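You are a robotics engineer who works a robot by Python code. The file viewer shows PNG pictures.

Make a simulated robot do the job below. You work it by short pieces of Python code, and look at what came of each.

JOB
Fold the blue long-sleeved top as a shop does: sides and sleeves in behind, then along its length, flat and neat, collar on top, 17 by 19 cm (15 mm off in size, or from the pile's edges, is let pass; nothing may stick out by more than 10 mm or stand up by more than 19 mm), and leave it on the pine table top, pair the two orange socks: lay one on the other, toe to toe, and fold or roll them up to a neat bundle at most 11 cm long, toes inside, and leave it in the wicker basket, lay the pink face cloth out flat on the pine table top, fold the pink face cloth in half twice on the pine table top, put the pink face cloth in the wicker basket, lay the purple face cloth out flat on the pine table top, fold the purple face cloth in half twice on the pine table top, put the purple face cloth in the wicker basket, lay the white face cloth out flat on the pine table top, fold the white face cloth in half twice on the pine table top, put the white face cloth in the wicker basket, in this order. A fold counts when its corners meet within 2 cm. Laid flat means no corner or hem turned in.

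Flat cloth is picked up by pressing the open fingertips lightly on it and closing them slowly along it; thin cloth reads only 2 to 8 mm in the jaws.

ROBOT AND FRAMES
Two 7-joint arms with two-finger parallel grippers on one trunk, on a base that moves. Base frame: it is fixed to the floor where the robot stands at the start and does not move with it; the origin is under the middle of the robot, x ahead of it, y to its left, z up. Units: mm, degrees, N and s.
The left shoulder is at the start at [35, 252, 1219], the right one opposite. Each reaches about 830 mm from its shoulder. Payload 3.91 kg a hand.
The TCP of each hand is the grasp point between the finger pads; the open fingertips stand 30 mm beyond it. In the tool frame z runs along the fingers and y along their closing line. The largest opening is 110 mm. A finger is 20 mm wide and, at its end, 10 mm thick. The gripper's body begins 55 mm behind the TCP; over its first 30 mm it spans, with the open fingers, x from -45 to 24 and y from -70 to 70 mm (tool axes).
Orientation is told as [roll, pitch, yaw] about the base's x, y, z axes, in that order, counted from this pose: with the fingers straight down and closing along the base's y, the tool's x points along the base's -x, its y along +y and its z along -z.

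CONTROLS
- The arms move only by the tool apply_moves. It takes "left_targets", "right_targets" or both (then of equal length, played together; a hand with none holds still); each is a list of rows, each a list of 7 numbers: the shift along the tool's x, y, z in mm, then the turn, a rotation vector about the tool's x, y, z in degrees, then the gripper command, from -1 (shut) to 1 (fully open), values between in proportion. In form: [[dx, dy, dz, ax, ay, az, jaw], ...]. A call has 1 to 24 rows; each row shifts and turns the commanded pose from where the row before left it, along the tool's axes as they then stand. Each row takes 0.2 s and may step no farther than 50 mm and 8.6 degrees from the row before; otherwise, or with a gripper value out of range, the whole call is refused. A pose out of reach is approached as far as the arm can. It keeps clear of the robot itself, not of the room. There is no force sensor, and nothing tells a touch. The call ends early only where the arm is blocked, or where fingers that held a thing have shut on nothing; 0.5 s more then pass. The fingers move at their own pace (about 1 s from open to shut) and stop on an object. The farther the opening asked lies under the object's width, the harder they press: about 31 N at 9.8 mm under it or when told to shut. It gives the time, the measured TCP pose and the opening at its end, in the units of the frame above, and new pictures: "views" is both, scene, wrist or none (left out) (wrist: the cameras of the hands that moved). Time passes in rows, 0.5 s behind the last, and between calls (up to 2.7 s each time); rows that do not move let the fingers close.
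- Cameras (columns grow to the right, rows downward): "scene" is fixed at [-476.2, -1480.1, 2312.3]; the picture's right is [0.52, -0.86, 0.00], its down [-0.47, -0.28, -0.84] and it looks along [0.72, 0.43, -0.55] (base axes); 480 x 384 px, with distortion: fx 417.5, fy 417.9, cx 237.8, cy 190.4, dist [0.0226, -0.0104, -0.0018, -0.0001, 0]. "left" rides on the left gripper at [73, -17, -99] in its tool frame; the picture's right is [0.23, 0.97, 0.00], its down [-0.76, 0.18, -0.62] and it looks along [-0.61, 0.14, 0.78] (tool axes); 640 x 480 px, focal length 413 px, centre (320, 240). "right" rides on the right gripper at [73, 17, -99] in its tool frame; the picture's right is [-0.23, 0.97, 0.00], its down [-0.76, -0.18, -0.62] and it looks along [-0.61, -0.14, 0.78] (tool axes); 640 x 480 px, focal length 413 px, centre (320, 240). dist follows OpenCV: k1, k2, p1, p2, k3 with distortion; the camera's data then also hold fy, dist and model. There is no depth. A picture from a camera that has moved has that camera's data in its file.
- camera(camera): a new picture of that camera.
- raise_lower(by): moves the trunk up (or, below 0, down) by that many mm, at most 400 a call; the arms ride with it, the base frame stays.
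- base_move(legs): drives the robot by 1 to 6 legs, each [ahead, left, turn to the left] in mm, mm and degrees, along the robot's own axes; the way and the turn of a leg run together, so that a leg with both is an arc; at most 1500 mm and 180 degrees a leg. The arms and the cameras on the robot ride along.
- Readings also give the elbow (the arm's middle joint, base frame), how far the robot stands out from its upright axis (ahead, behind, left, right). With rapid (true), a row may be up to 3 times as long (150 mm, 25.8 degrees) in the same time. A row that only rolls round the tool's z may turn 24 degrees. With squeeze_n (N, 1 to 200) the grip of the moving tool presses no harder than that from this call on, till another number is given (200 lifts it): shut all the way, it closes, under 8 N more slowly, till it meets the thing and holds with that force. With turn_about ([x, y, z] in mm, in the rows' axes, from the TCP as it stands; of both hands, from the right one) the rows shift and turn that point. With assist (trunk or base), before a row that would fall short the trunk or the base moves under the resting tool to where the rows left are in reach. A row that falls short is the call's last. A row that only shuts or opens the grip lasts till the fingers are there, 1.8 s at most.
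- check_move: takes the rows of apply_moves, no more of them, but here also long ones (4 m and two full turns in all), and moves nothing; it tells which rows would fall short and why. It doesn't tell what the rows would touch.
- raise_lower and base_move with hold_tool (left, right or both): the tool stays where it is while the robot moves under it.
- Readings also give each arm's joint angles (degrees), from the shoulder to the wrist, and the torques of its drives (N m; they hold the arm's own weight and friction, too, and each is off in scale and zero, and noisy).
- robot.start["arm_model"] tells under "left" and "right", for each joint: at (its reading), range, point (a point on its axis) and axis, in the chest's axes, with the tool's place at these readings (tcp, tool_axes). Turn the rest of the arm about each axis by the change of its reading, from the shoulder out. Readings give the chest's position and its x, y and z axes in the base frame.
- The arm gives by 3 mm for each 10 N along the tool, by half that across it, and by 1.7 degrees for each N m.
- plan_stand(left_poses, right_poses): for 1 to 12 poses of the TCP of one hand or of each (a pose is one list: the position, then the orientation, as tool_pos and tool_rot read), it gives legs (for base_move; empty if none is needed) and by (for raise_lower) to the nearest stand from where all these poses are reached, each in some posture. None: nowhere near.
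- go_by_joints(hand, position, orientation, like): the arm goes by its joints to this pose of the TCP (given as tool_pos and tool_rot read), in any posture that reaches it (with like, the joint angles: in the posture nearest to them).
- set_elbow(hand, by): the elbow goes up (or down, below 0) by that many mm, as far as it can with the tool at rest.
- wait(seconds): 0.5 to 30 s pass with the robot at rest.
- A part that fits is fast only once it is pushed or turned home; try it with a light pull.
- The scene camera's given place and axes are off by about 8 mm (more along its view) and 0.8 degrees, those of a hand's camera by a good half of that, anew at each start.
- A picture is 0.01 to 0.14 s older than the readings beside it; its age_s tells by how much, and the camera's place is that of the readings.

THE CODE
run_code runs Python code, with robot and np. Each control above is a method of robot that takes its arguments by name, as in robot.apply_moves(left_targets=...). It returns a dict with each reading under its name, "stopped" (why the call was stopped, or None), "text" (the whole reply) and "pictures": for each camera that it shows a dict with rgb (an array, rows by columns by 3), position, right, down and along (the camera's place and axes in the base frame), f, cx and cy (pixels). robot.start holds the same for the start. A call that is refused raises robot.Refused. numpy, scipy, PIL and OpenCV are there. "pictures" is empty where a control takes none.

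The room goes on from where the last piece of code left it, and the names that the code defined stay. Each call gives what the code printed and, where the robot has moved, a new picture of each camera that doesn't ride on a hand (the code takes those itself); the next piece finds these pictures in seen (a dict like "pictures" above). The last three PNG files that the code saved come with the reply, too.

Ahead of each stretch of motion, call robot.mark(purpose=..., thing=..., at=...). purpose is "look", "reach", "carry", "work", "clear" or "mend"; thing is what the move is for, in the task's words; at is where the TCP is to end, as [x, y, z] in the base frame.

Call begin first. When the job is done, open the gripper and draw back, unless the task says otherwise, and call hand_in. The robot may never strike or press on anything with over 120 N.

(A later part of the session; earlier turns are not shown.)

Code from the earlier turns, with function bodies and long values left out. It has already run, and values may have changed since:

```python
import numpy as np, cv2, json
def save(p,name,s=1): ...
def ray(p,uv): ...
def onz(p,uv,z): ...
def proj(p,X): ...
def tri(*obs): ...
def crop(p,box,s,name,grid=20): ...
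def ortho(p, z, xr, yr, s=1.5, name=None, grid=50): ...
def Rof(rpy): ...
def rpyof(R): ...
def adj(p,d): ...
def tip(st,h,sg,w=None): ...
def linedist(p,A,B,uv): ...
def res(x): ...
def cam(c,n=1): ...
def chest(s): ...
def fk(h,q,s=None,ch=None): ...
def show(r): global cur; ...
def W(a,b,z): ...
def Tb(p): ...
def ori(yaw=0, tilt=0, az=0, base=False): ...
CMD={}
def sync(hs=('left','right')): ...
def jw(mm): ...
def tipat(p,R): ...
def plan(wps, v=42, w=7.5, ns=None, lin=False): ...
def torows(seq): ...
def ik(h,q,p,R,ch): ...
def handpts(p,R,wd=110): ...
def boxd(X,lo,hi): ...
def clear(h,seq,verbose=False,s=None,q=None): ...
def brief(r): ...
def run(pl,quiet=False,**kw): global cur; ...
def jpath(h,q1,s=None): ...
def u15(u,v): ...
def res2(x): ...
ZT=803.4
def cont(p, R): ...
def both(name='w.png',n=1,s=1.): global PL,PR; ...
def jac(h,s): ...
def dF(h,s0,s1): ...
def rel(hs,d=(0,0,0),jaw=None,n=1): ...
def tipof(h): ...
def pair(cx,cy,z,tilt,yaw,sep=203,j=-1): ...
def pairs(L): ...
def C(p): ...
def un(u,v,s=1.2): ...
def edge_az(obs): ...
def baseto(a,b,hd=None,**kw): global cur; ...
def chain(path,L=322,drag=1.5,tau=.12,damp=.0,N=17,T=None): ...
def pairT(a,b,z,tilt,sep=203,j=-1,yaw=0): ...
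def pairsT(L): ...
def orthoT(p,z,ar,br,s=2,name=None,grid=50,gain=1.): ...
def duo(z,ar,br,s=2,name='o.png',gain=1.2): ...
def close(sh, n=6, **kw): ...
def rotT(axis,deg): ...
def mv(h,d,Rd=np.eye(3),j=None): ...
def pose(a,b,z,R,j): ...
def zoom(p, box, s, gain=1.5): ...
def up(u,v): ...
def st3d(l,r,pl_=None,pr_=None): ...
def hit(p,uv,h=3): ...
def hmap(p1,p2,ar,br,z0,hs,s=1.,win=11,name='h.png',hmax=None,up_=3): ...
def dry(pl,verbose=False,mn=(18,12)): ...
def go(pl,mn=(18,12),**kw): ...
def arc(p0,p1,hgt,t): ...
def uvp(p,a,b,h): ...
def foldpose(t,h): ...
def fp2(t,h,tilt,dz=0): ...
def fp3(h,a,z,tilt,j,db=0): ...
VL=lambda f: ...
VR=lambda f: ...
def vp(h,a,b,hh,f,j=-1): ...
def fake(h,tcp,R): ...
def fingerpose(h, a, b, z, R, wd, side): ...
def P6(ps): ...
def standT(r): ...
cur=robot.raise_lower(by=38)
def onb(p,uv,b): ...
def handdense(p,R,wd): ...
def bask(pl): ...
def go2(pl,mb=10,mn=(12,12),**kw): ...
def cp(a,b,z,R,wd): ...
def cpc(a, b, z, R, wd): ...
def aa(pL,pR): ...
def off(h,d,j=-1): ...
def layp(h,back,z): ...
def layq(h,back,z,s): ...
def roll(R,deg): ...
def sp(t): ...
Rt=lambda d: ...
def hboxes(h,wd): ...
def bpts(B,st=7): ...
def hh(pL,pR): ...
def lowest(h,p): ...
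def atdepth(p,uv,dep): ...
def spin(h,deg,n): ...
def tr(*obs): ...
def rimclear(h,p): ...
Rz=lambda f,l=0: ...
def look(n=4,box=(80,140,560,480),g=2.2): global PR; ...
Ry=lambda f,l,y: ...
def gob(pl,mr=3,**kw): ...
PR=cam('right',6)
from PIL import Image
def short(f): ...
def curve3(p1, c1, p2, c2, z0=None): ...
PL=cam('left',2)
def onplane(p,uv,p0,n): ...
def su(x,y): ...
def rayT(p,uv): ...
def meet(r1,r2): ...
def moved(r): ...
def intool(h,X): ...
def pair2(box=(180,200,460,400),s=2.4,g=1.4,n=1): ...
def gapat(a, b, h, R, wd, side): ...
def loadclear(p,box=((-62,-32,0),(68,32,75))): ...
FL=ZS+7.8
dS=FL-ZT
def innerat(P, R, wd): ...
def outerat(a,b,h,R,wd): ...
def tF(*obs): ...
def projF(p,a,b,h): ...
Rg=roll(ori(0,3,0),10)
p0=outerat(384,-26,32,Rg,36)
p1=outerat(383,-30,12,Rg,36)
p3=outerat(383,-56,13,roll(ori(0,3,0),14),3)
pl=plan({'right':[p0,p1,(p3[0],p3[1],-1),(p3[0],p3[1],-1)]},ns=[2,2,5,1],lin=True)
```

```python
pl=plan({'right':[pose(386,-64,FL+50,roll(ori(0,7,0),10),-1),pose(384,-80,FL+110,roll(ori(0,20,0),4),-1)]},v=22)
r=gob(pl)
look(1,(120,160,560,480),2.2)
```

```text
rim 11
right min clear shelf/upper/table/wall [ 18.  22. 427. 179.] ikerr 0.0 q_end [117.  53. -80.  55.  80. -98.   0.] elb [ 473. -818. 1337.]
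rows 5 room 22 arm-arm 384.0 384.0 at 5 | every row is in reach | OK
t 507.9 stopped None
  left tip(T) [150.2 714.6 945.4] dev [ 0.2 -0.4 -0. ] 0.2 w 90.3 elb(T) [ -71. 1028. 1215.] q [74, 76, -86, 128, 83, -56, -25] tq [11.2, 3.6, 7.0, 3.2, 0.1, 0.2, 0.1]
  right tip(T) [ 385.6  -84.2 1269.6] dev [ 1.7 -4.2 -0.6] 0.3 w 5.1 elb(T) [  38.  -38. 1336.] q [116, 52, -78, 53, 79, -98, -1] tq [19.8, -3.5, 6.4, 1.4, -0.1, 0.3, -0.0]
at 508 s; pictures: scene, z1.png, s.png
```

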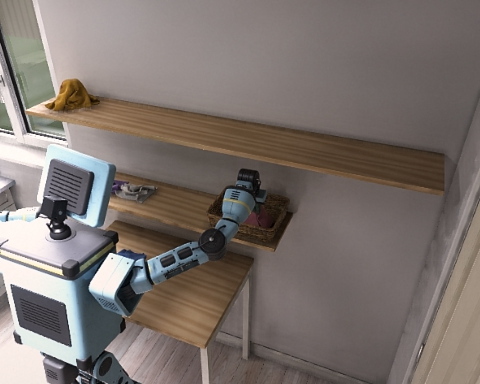

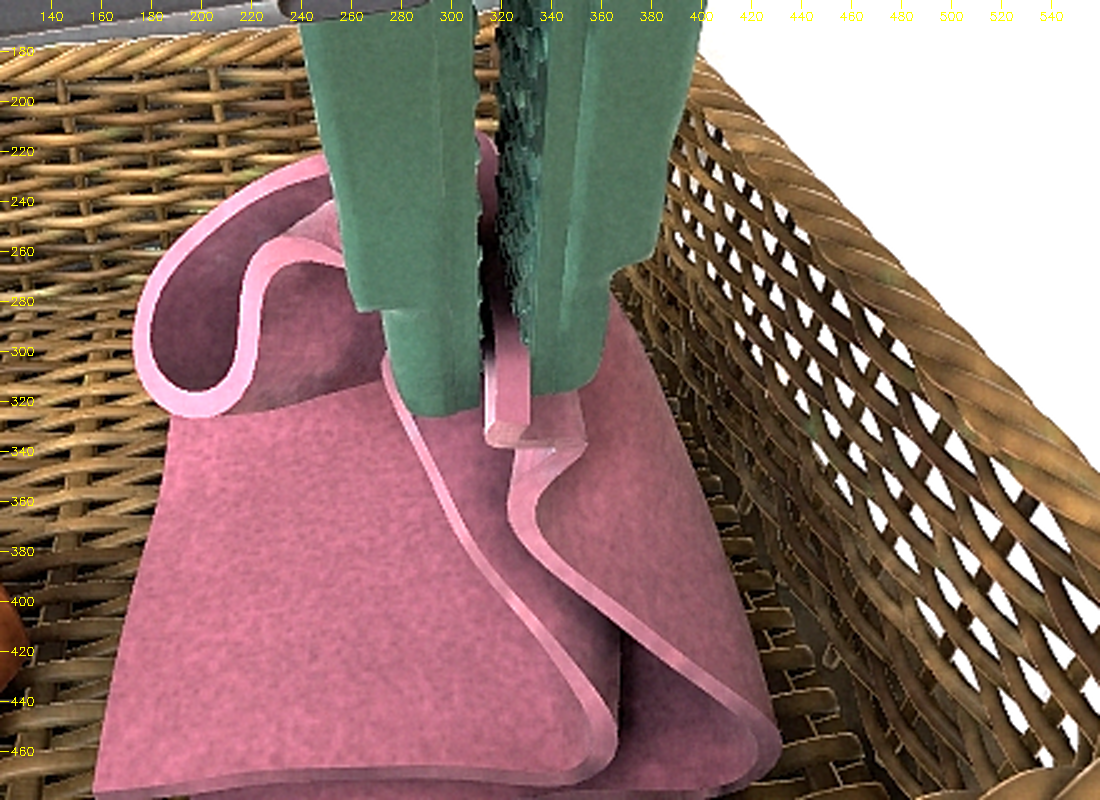

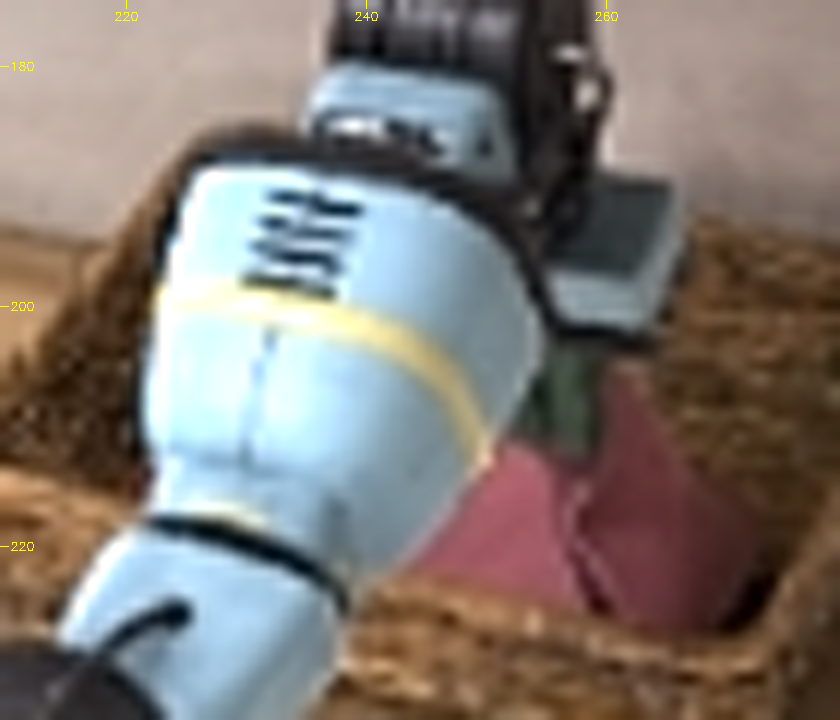

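```python
wp=[pose(345,-80,1330,ori(0,34,0),-1),pose(255,-70,1375,ori(0,32,0),-1),pose(160,0,1345,ori(0,20,0),-1),pose(135,230,1190,ori(0,4,0),-1),pose(125,440,1110,ori(0,0,0),-1)]
pl=plan({'right':wp},v=[28,30,36,42,42])
robot.mark(purpose='mend',thing='pink face cloth',at=[float(x) for x in pl['right'][-1][0]])
r=go2(pl)
both('x.png',1)
S=cam('scene',6);S['cam']='scene';S['rgb']=np.clip(S['rgb']*1.5,0,255).astype(np.uint8);crop(S,(100,170,300,320),5,'s.png')
```

```text
right basket 39.0 at 0; 
right min clear shelf/upper/table/wall [113.  15. 392. 204.] ikerr 0.2 q_end [112.  18. -91. 117. 104. -87.  98.] elb [ 553. -632. 1339.]
rows 22 room 15 arm-arm 384.0 228.0 at 22 | every row is in reach | OK
t 513.6 stopped None
  left tip(T) [150.5 714.4 945.6] dev [ 0.5 -0.5  0.2] 0.2 w 90.3 elb(T) [ -71. 1028. 1215.] q [74, 76, -86, 128, 83, -56, -25] tq [11.0, 4.2, 6.9, 3.0, 0.1, 0.3, 0.1]
  right tip(T) [ 124.1  435.9 1111. ] dev [-0.9 -4.2  1. ] 0.6 w 5.1 elb(T) [ 124.  133. 1390.] q [123, 18, -101, 118, 110, -77, 95] tq [16.1, 2.1, 7.5, -2.5, -0.0, 0.1, 0.0]
at 515 s; pictures: scene, x.png, s.png
```

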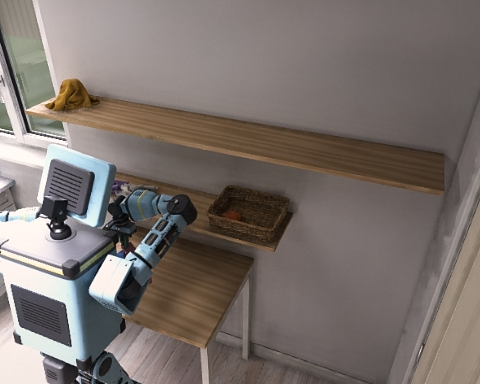

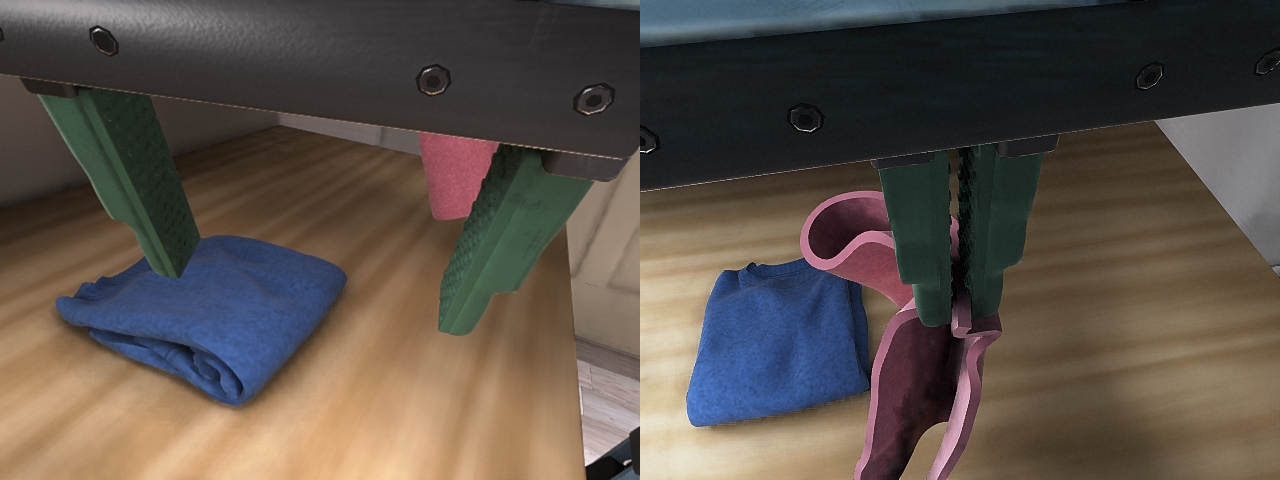

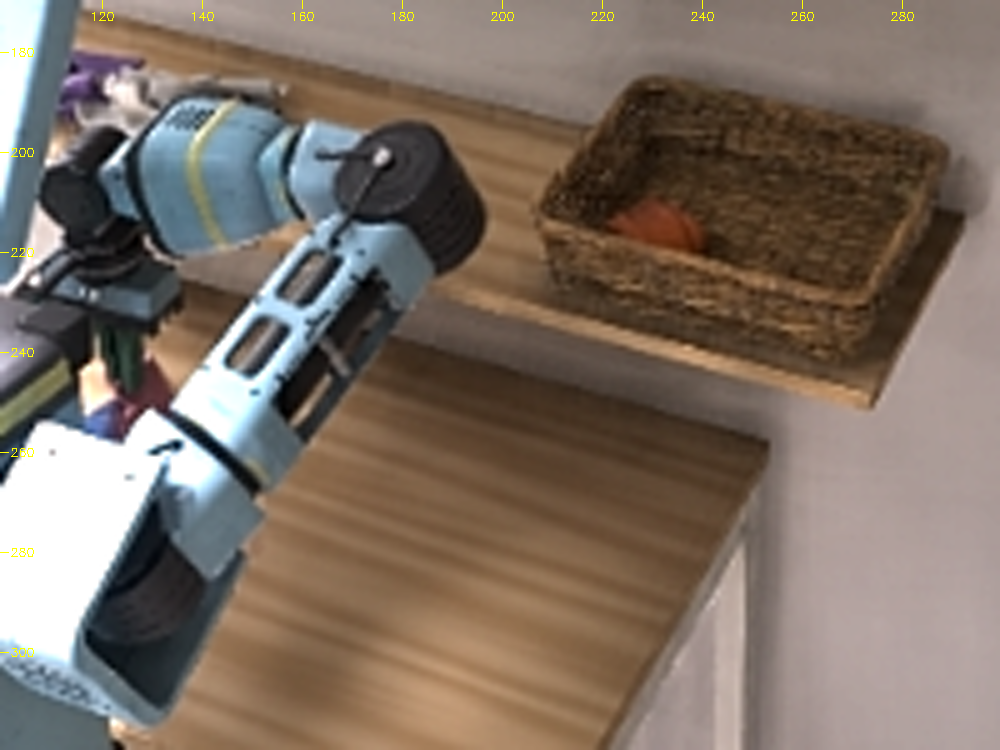

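```python
brief(cur)
both('w.png',2,1.4)
S=cam('scene',8);S['rgb']=np.clip(S['rgb']*1.5,0,255).astype(np.uint8);crop(S,(100,120,320,330),5,'s.png')
```

```text
t 513.6 stopped None
  left tip(T) [150.5 714.4 945.6] dev [ 0.5 -0.5  0.2] 0.2 w 90.3 elb(T) [ -71. 1028. 1215.] q [74, 76, -86, 128, 83, -56, -25] tq [11.0, 4.2, 6.9, 3.0, 0.1, 0.3, 0.1]
  right tip(T) [ 124.1  435.9 1111. ] dev [-0.9 -4.2  1. ] 0.6 w 5.1 elb(T) [ 124.  133. 1390.] q [123, 18, -101, 118, 110, -77, 95] tq [16.1, 2.1, 7.5, -2.5, -0.0, 0.1, 0.0]
at 520 s; pictures: w.png, s.png
```

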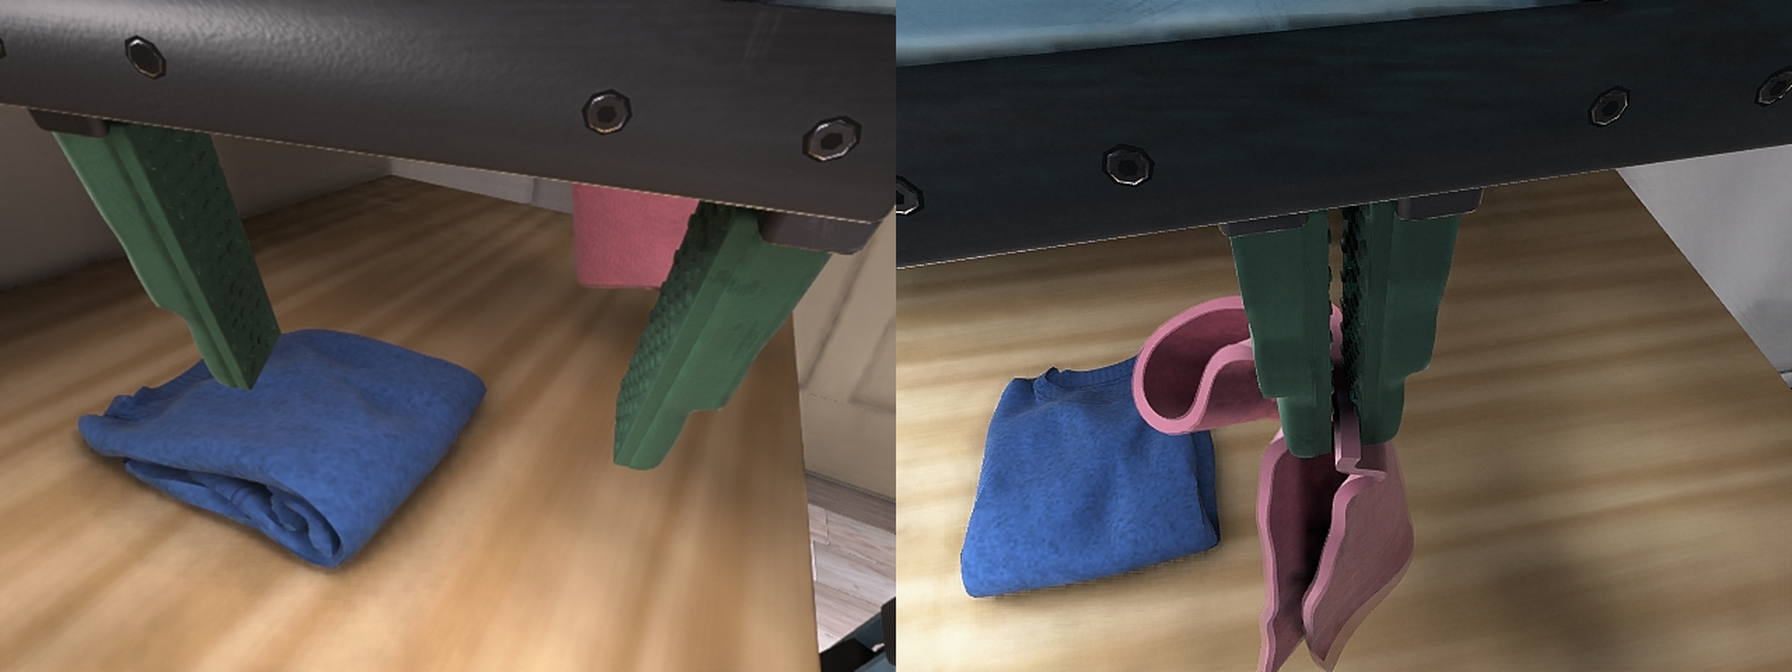

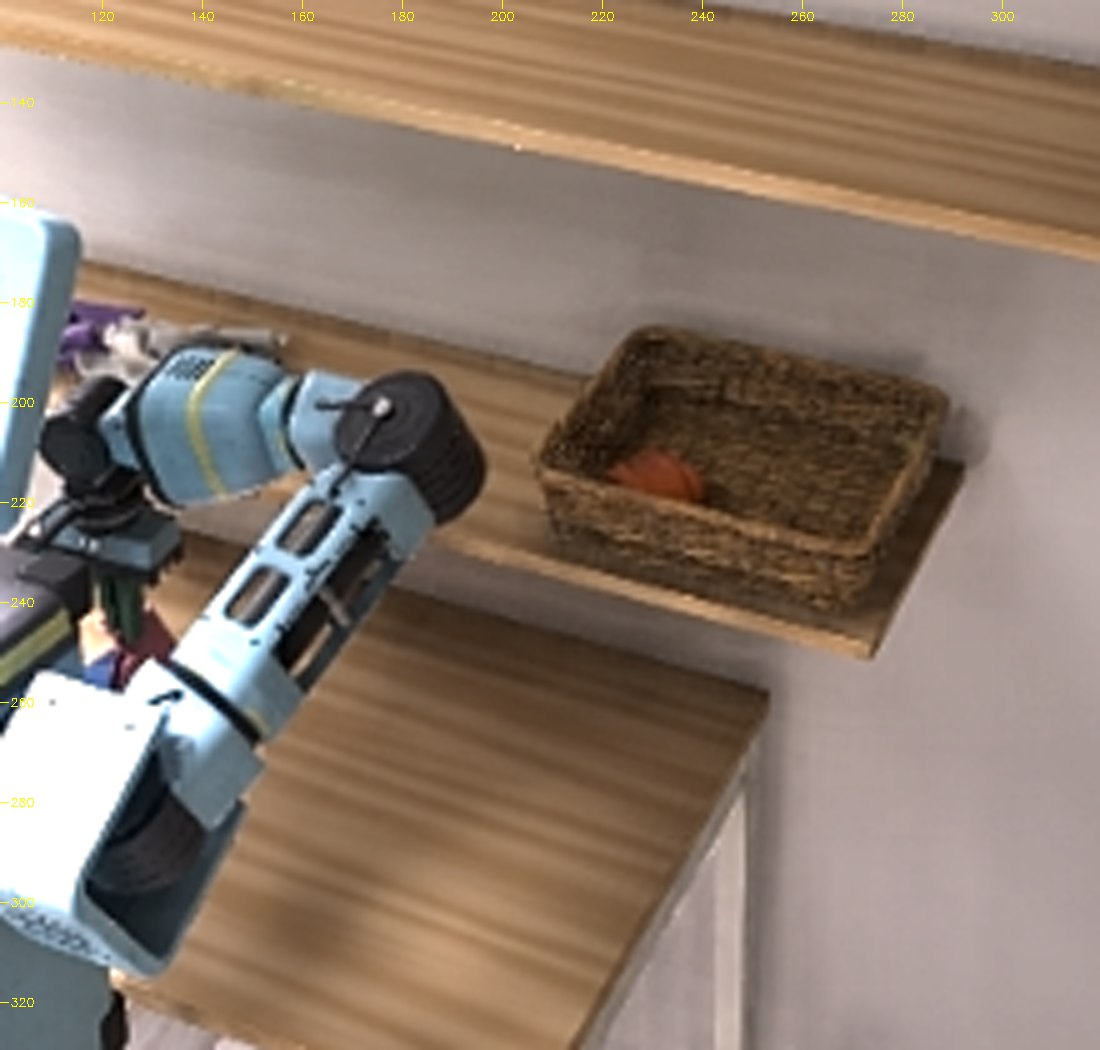

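```python
both('x.png',4)
Image.fromarray(np.hstack([zoom(PL,(380,100,640,360),3,1.4),zoom(PR,(140,190,400,450),3,1.4)])).save('x.png')
for uv in [(413,205),(440,206),(471,207),(410,135)]:
    o,v=rayT(PL,uv)
    print(uv,[ (o+v*(b-o[1])/v[1]).round().tolist() for b in (420,440,460,480)])
```

```text
(413, 205) [[176.0, 420.0, 870.0], [172.0, 440.0, 877.0], [168.0, 460.0, 885.0], [165.0, 480.0, 893.0]]
(440, 206) [[149.0, 420.0, 876.0], [147.0, 440.0, 883.0], [144.0, 460.0, 891.0], [142.0, 480.0, 898.0]]
(471, 207) [[120.0, 420.0, 883.0], [119.0, 440.0, 890.0], [118.0, 460.0, 897.0], [117.0, 480.0, 904.0]]
(410, 135) [[193.0, 420.0, 939.0], [189.0, 440.0, 944.0], [184.0, 460.0, 948.0], [179.0, 480.0, 952.0]]
at 521 s; pictures: x.png
```

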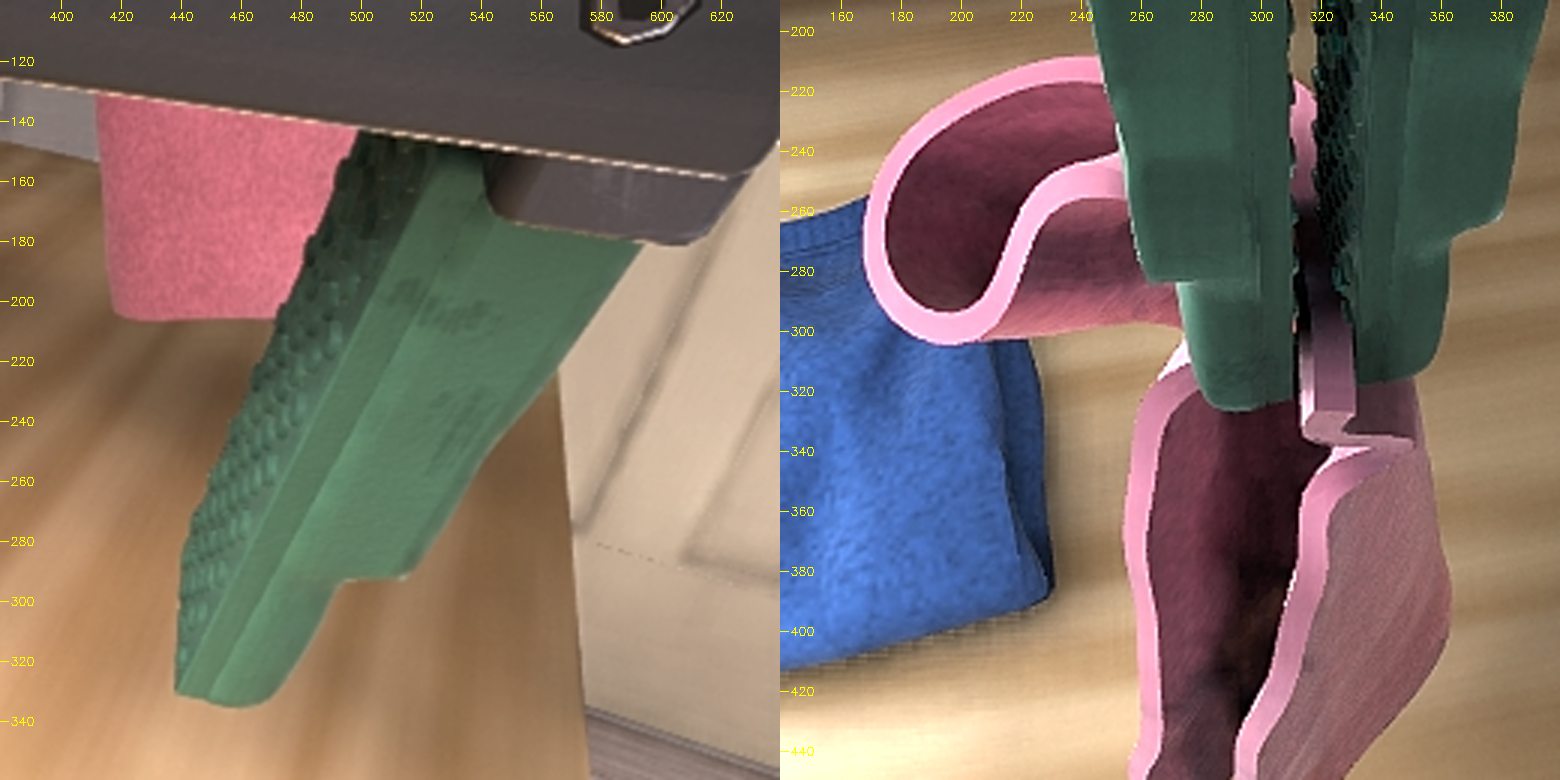

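```python
wp=[pose(119,426,1072,ori(0,2,90),-1),pose(110,386,1049,ori(0,7,90),-1),pose(92,300,985,ori(0,16,90),-1),pose(72,218,890,ori(0,25,90),-1),pose(62,178,ZT+17,ori(0,30,90),-1)]
pl=plan({'right':wp},v=[22,20,26,26,20])
print(lowest('right',pl['right'][-1]))
robot.mark(purpose='mend',thing='pink face cloth',at=wp[-1][0].tolist())
go(pl,mn=(12,12))
both('w.png',2,1.4)
S=cam('scene',8);S['rgb']=np.clip(S['rgb']*1.5,0,255).astype(np.uint8);crop(S,(80,200,220,340),7,'s.png')
```

```text
[107.  75. 859.]
right min clear shelf/upper/table/wall [149. 186.  56. 413.] ikerr 0.0 q_end [  89.   76. -132.  121.   90.  -28.   31.] elb [ 374. -903. 1222.]
rows 18 room 56 arm-arm 228.0 226.0 at 1 | every row is in reach | OK
t 525.4 stopped None
  left tip(T) [150.4 714.4 946. ] dev [ 0.4 -0.5  0.6] 0.2 w 90.3 elb(T) [ -71. 1028. 1215.] q [74, 76, -86, 129, 83, -56, -25] tq [10.8, 3.9, 6.7, 2.7, 0.1, 0.3, 0.1]
  right tip(T) [ 61.8 173.8 821.3] dev [-0.1 -4.2  0.9] 0.4 w 5.1 elb(T) [ -88. -112. 1216.] q [82, 78, -124, 121, 90, -31, 29] tq [8.8, 3.5, 5.2, 3.0, 0.1, 0.4, 0.0]
at 525 s; pictures: scene, w.png, s.png
```

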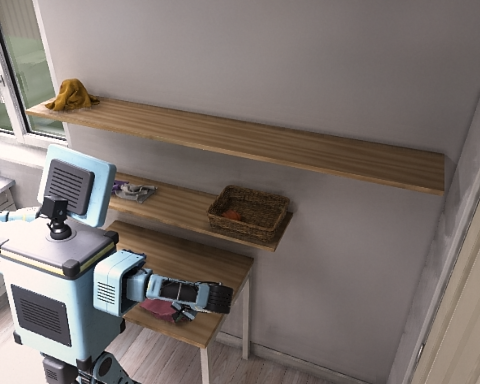

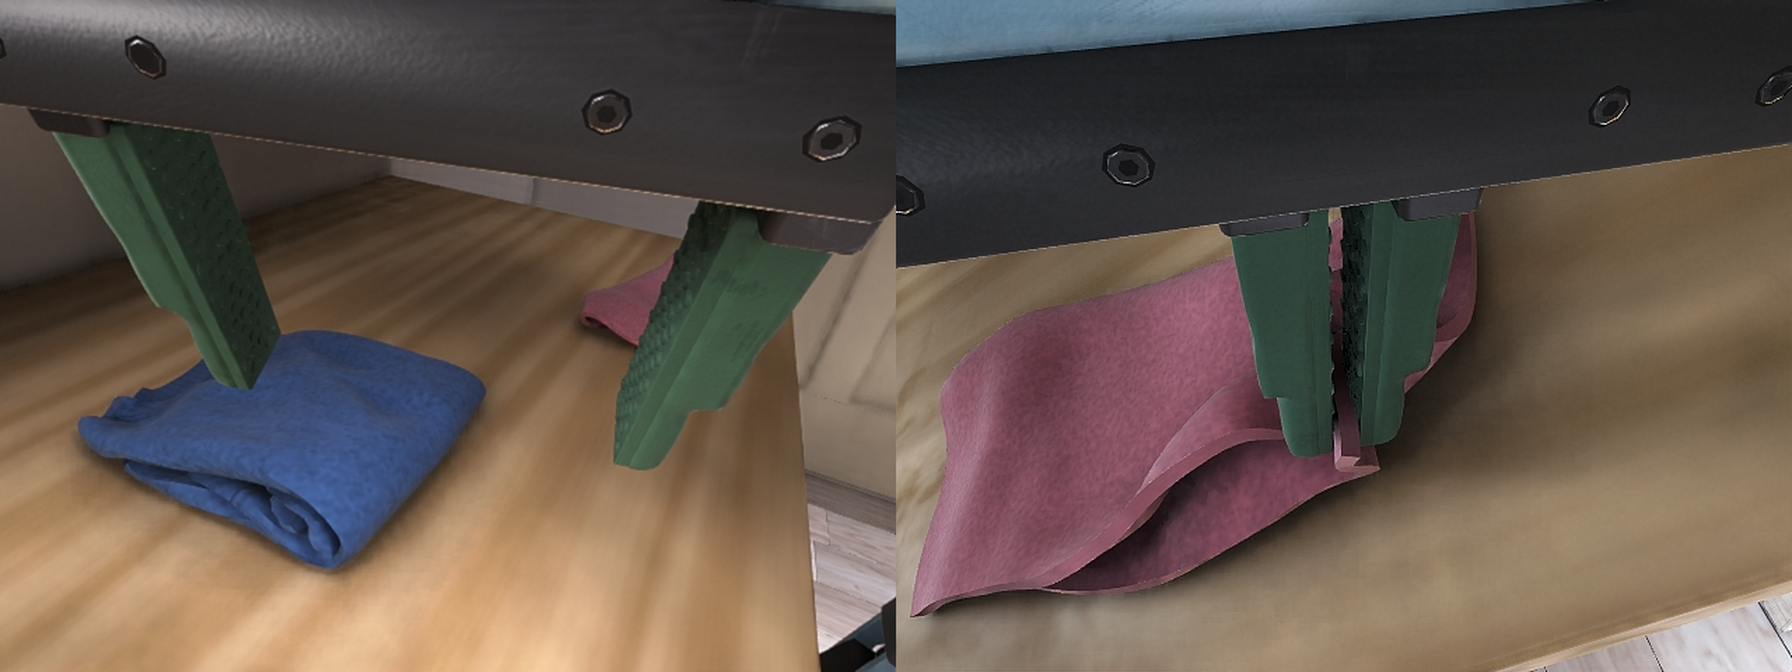

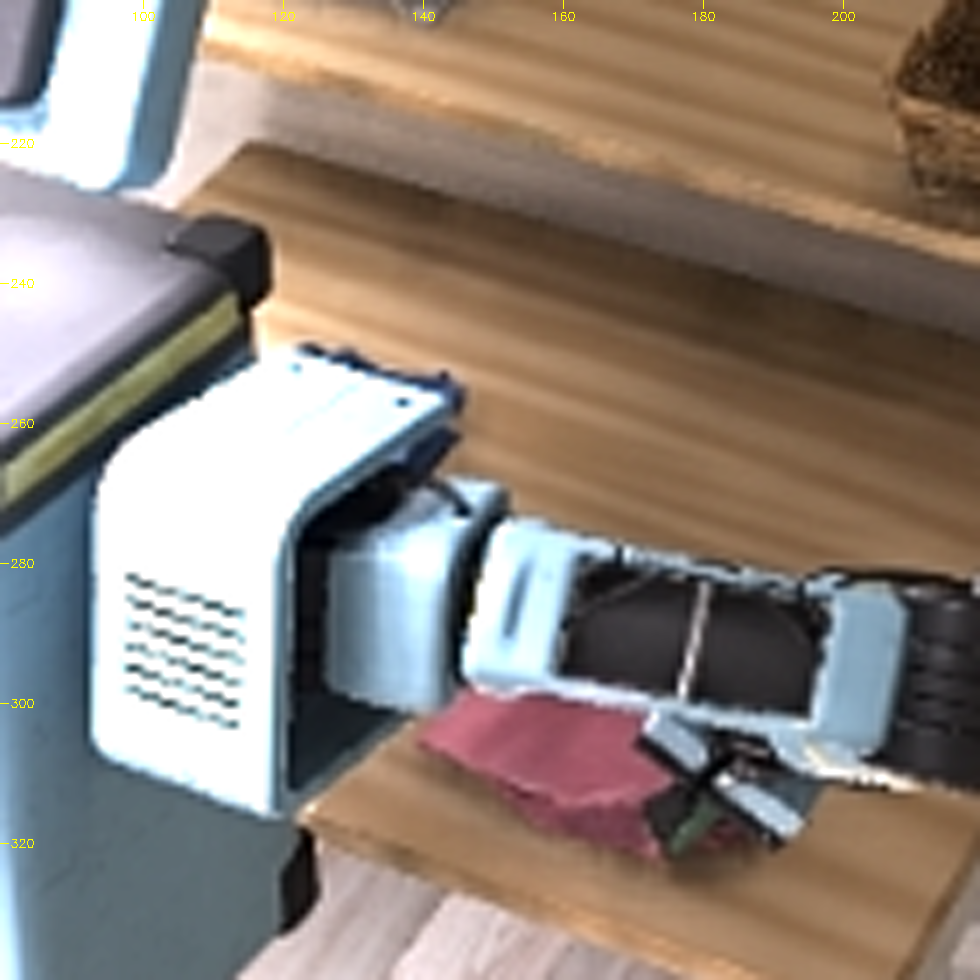

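```python
both('x.png',4)
orthoT(PR,ZT+6,(0,260),(100,460),3,'o.png',gain=1.5)
Image.fromarray(zoom(PR,(200,140,440,380),4,1.8)).save('z1.png')
print(hit(PR,[(12,436),(35,275),(95,222),(412,170),(340,333)],6))
```

```text
[[ 74.1 368.6]
 [186.9 386.1]
 [200.7 327.4]
 [102.9 125.3]
 [ 50.7 173.6]]
at 525 s; pictures: x.png, o.png, z1.png
```

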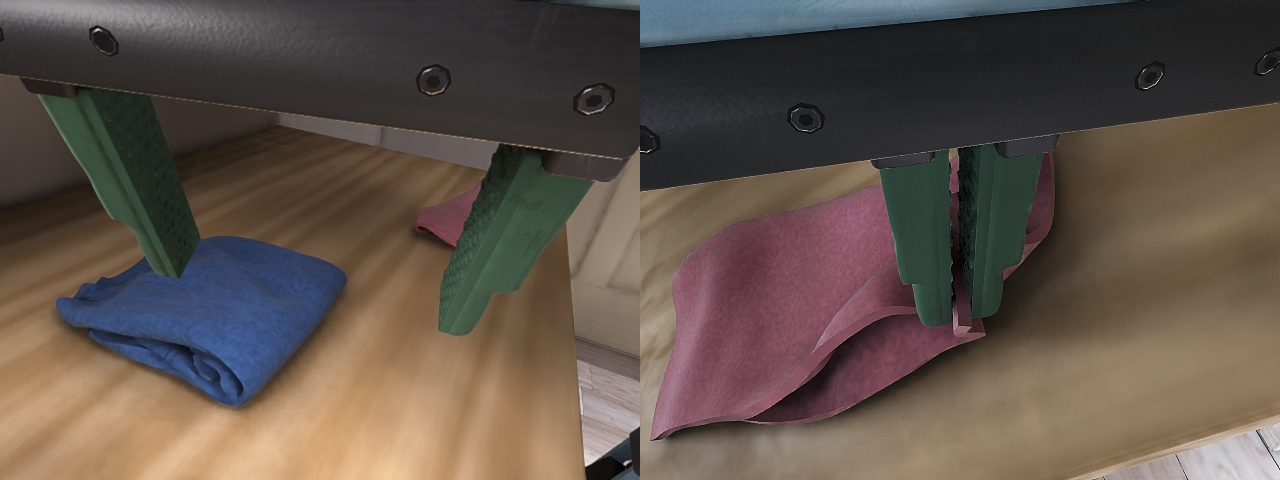

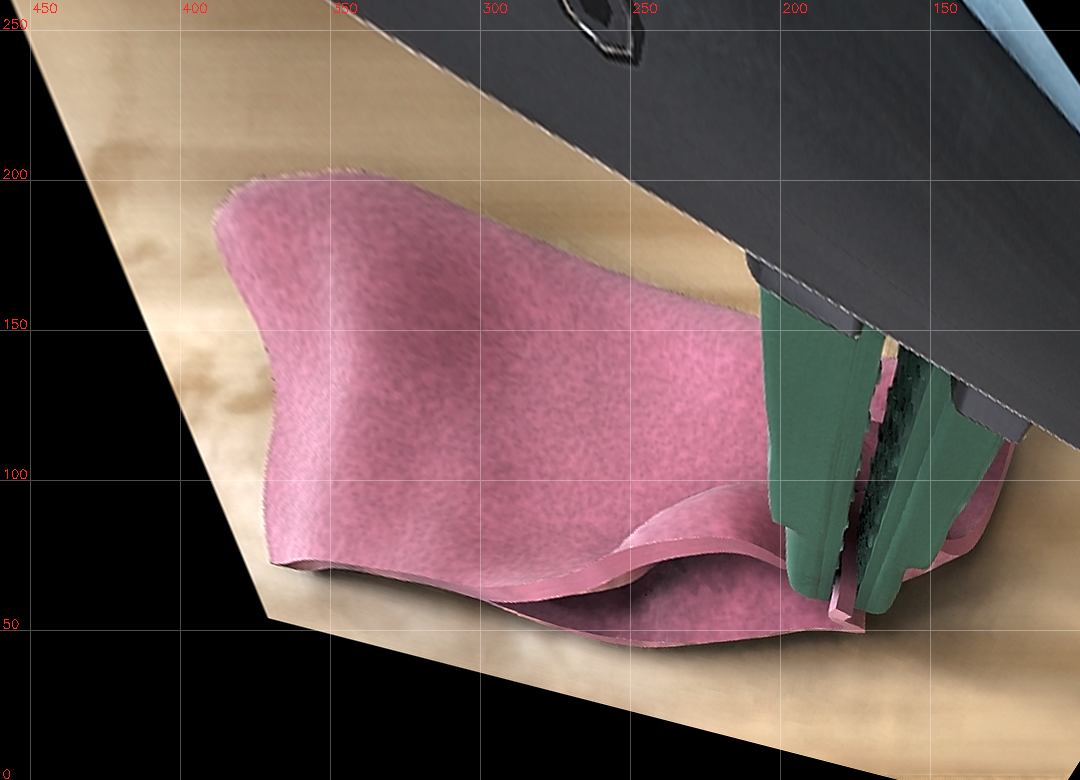

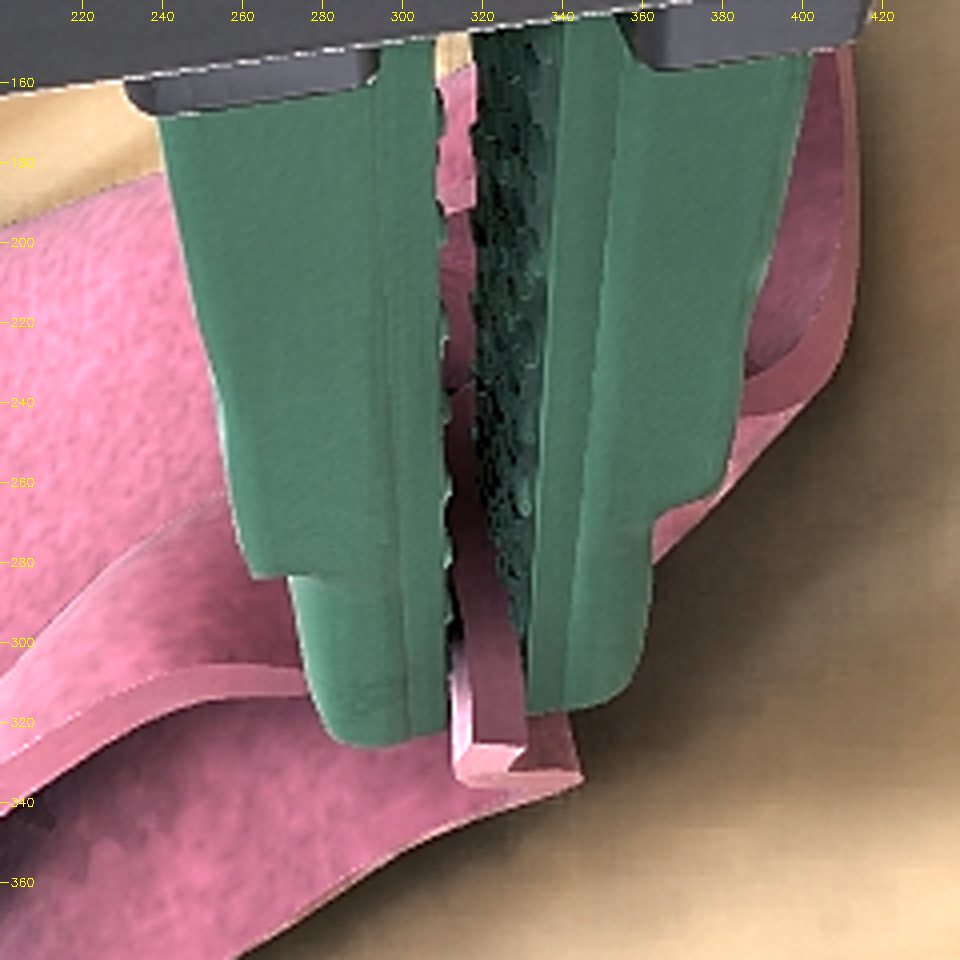

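```python
PL=cam('left',10);PR=cam('right',10)
Image.fromarray(zoom(PL,(400,175,490,260),11,1.8)).save('z1.png')
Image.fromarray(zoom(PR,(0,230,200,460),4.5,1.8)).save('z2.png')
print(hit(PL,[(418,228),(430,233),(455,247)],4))
```

```text
[[191.2 344.3]
 [174.3 349. ]
 [139.4 367.8]]
at 525 s; pictures: z1.png, z2.png
```

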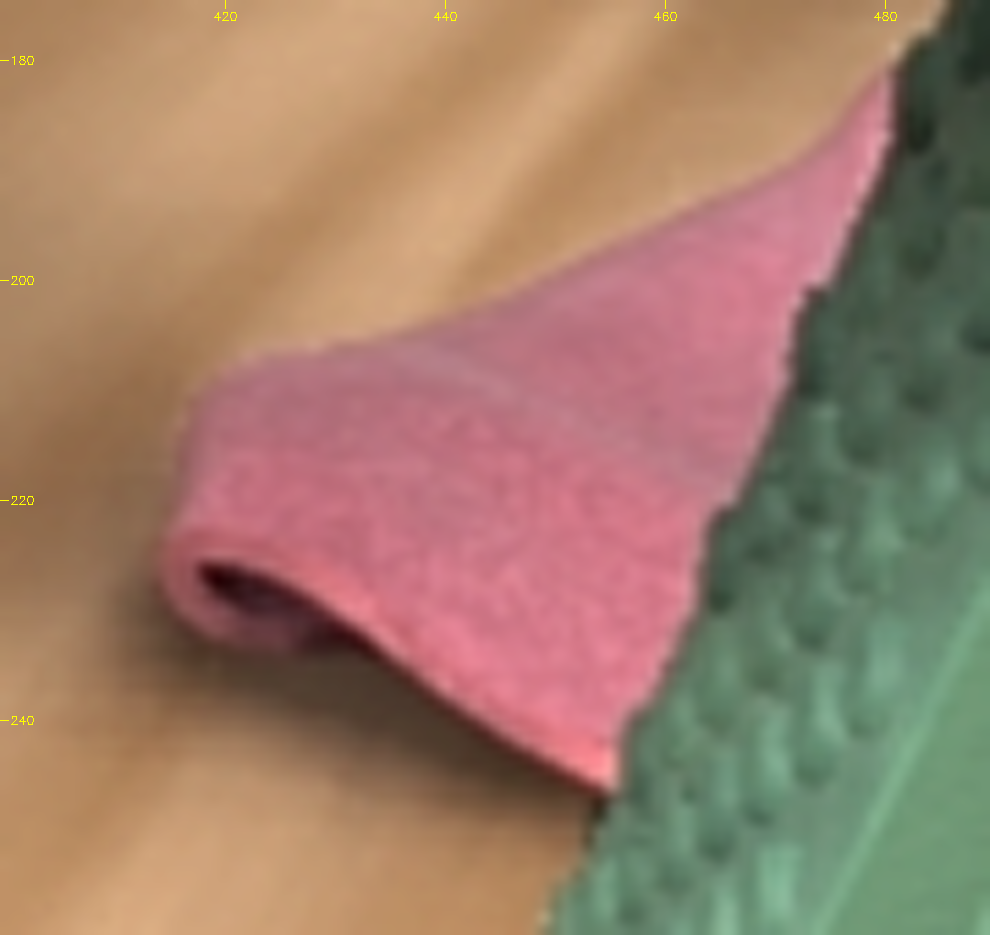

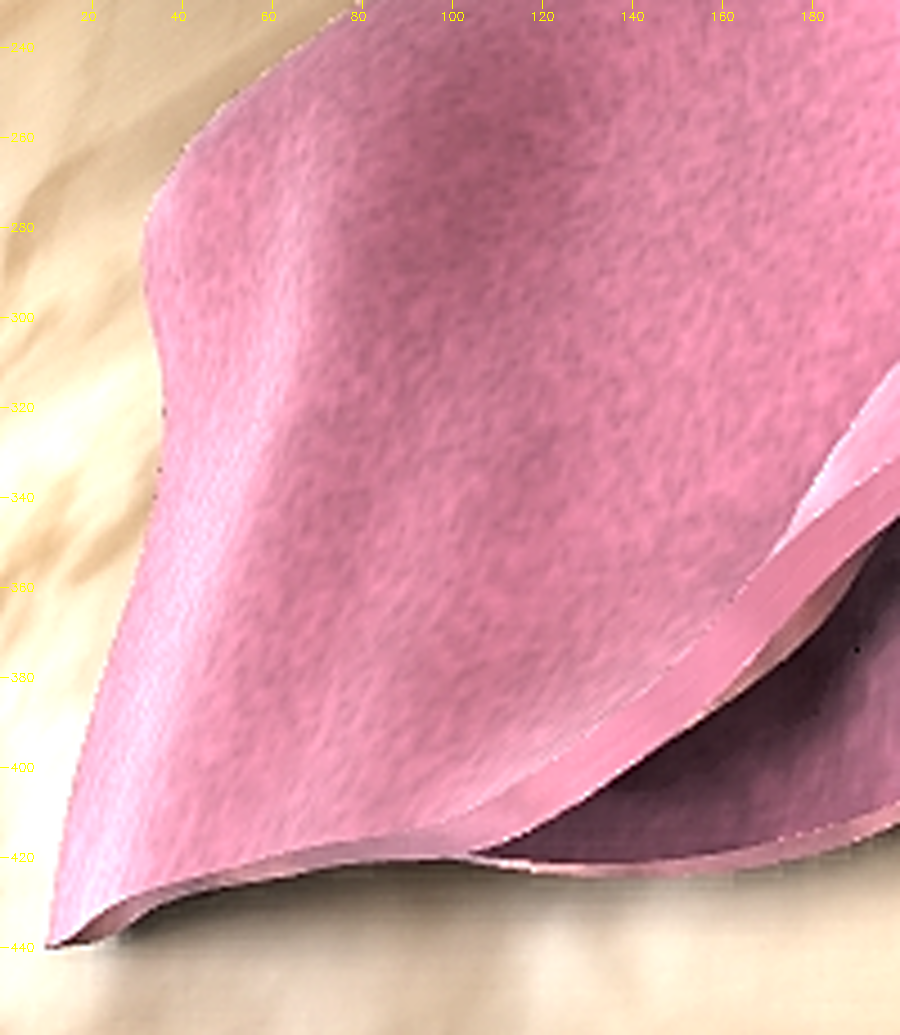

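```python
R=CMD['right'][1]
w1=cpc(62,166,ZT+5,R,30)
robot.mark(purpose='clear',thing='pink face cloth',at=w1[0].tolist())
print(lowest('right',w1),lowest('right',(CMD['right'][0],R,-1)))
run(plan({'right':[w1]},ns=[4],lin=True))
wr=[pose(62,152,ZT+55,ori(5,26,90),jw(32)),pose(95,165,ZT+115,ori(82,7,90),jw(32))]
wl=[pose(135,620,ZT+140,ori(-78,18,-80),jw(60)),pose(100,385,ZT+115,ori(-82,7,-90),jw(32))]
pl=plan({'left':wl,'right':wr})
robot.mark(purpose='mend',thing='pink face cloth',at=wr[-1][0].tolist())
print(hh(pl['left'][-1],pl['right'][-1]))
go(pl,mn=(12,12))
both('w.png',4,1.4)
duo(ZT+6,(0,240),(120,420),2.6,gain=1.4)
```

```text
[107.  63. 859.] [107.  75. 859.]
t 526.5 stopped None
  left tip(T) [150.4 714.5 945.5] dev [ 0.4 -0.4  0.1] 0.2 w 90.3 elb(T) [ -71. 1028. 1215.] q [74, 76, -86, 129, 83, -56, -25] tq [11.2, 3.8, 6.8, 3.0, 0.1, 0.3, 0.1]
  right tip(T) [ 61.8 162.  820.4] dev [-0.2 -4.   0.5] 0.4 w 29.7 elb(T) [ -95. -114. 1218.] q [82, 79, -123, 120, 93, -31, 25] tq [8.9, 4.5, 5.3, 2.7, 0.2, 0.1, -0.0]
133
left min clear shelf/upper/table/wall [107. 384. 195. 384.] ikerr 0.2 q_end [ 77.   6. -93. 108.  67. -85.  21.] elb [ 466.  -53. 1138.]
right min clear shelf/upper/table/wall [157. 408.  55. 432.] ikerr 0.3 q_end [  97.   75. -116.  135.   74.  -65.  -20.] elb [ 389. -897. 1243.]
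rows 13 room 76 arm-arm 384.0 133.0 at 13 | every row is in reach | OK
t 530.0 stopped None
  left tip(T) [101.3 384.7 918.8] dev [ 1.1 -0.1  0.4] 0.5 w 32.1 elb(T) [ 137.  719. 1140.] q [77, 6, -93, 108, 67, -84, 20] tq [16.6, -2.6, 7.6, 3.8, -0.0, 0.1, 0.1]
  right tip(T) [ 94.9 160.9 918.9] dev [-0.1 -4.1  0.5] 0.5 w 32.7 elb(T) [ -67. -107. 1242.] q [95, 76, -114, 134, 74, -66, -22] tq [10.1, 1.5, 6.2, 2.2, 0.1, 0.1, 0.1]
at 530 s; pictures: scene, w.png, o.png
```

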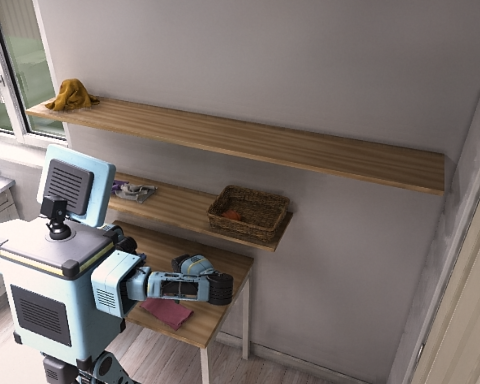

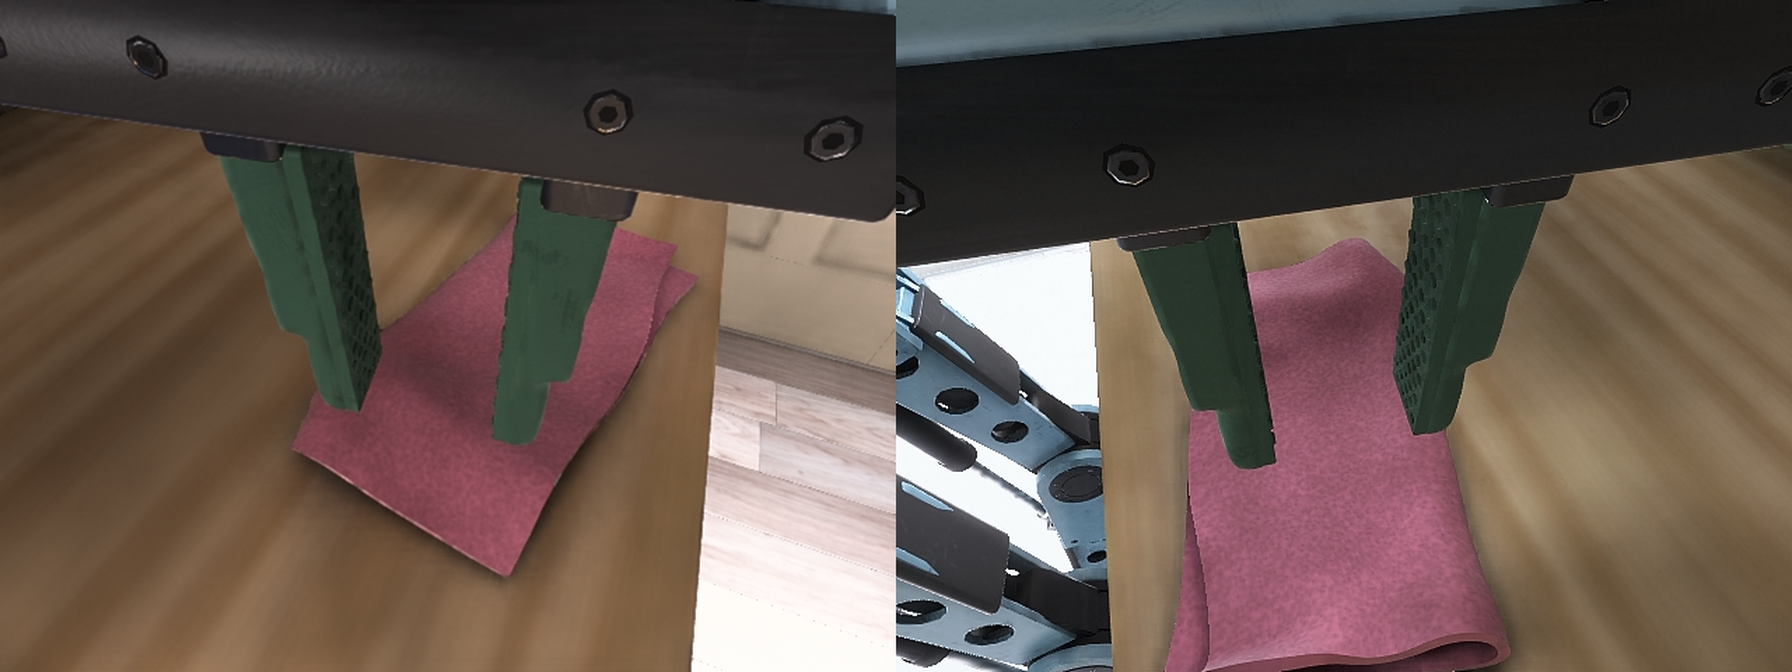

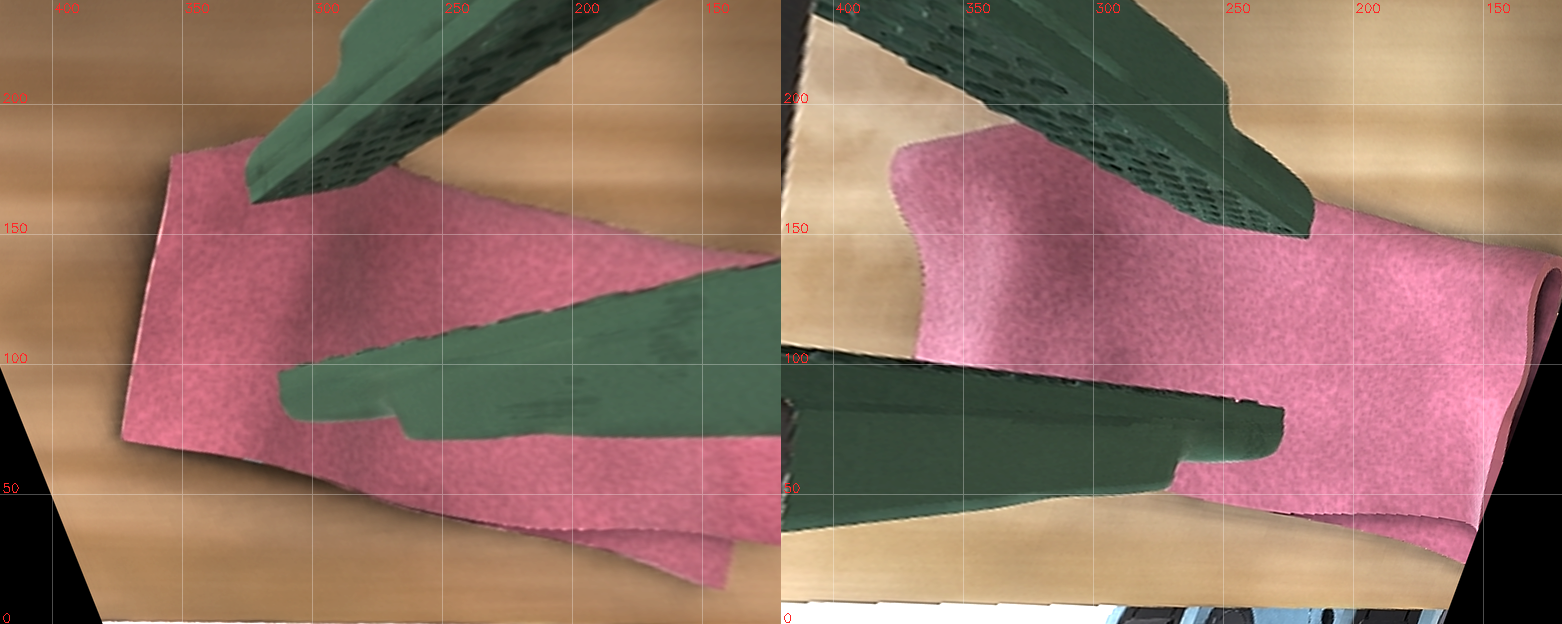

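```python
both('x.png',10)
Image.fromarray(np.hstack([zoom(PL,(420,140,520,260),7,1.6),zoom(PR,(170,360,270,480),7,1.6)])).save('x.png')
Image.fromarray(zoom(PR,(170,380,460,480),5,1.8)).save('z1.png')
S=cam('scene',16);S['rgb']=np.clip(S['rgb']*1.6,0,255).astype(np.uint8);crop(S,(135,290,205,340),14,'s.png')
```

```text
at 530 s; pictures: x.png, z1.png, s.png
```

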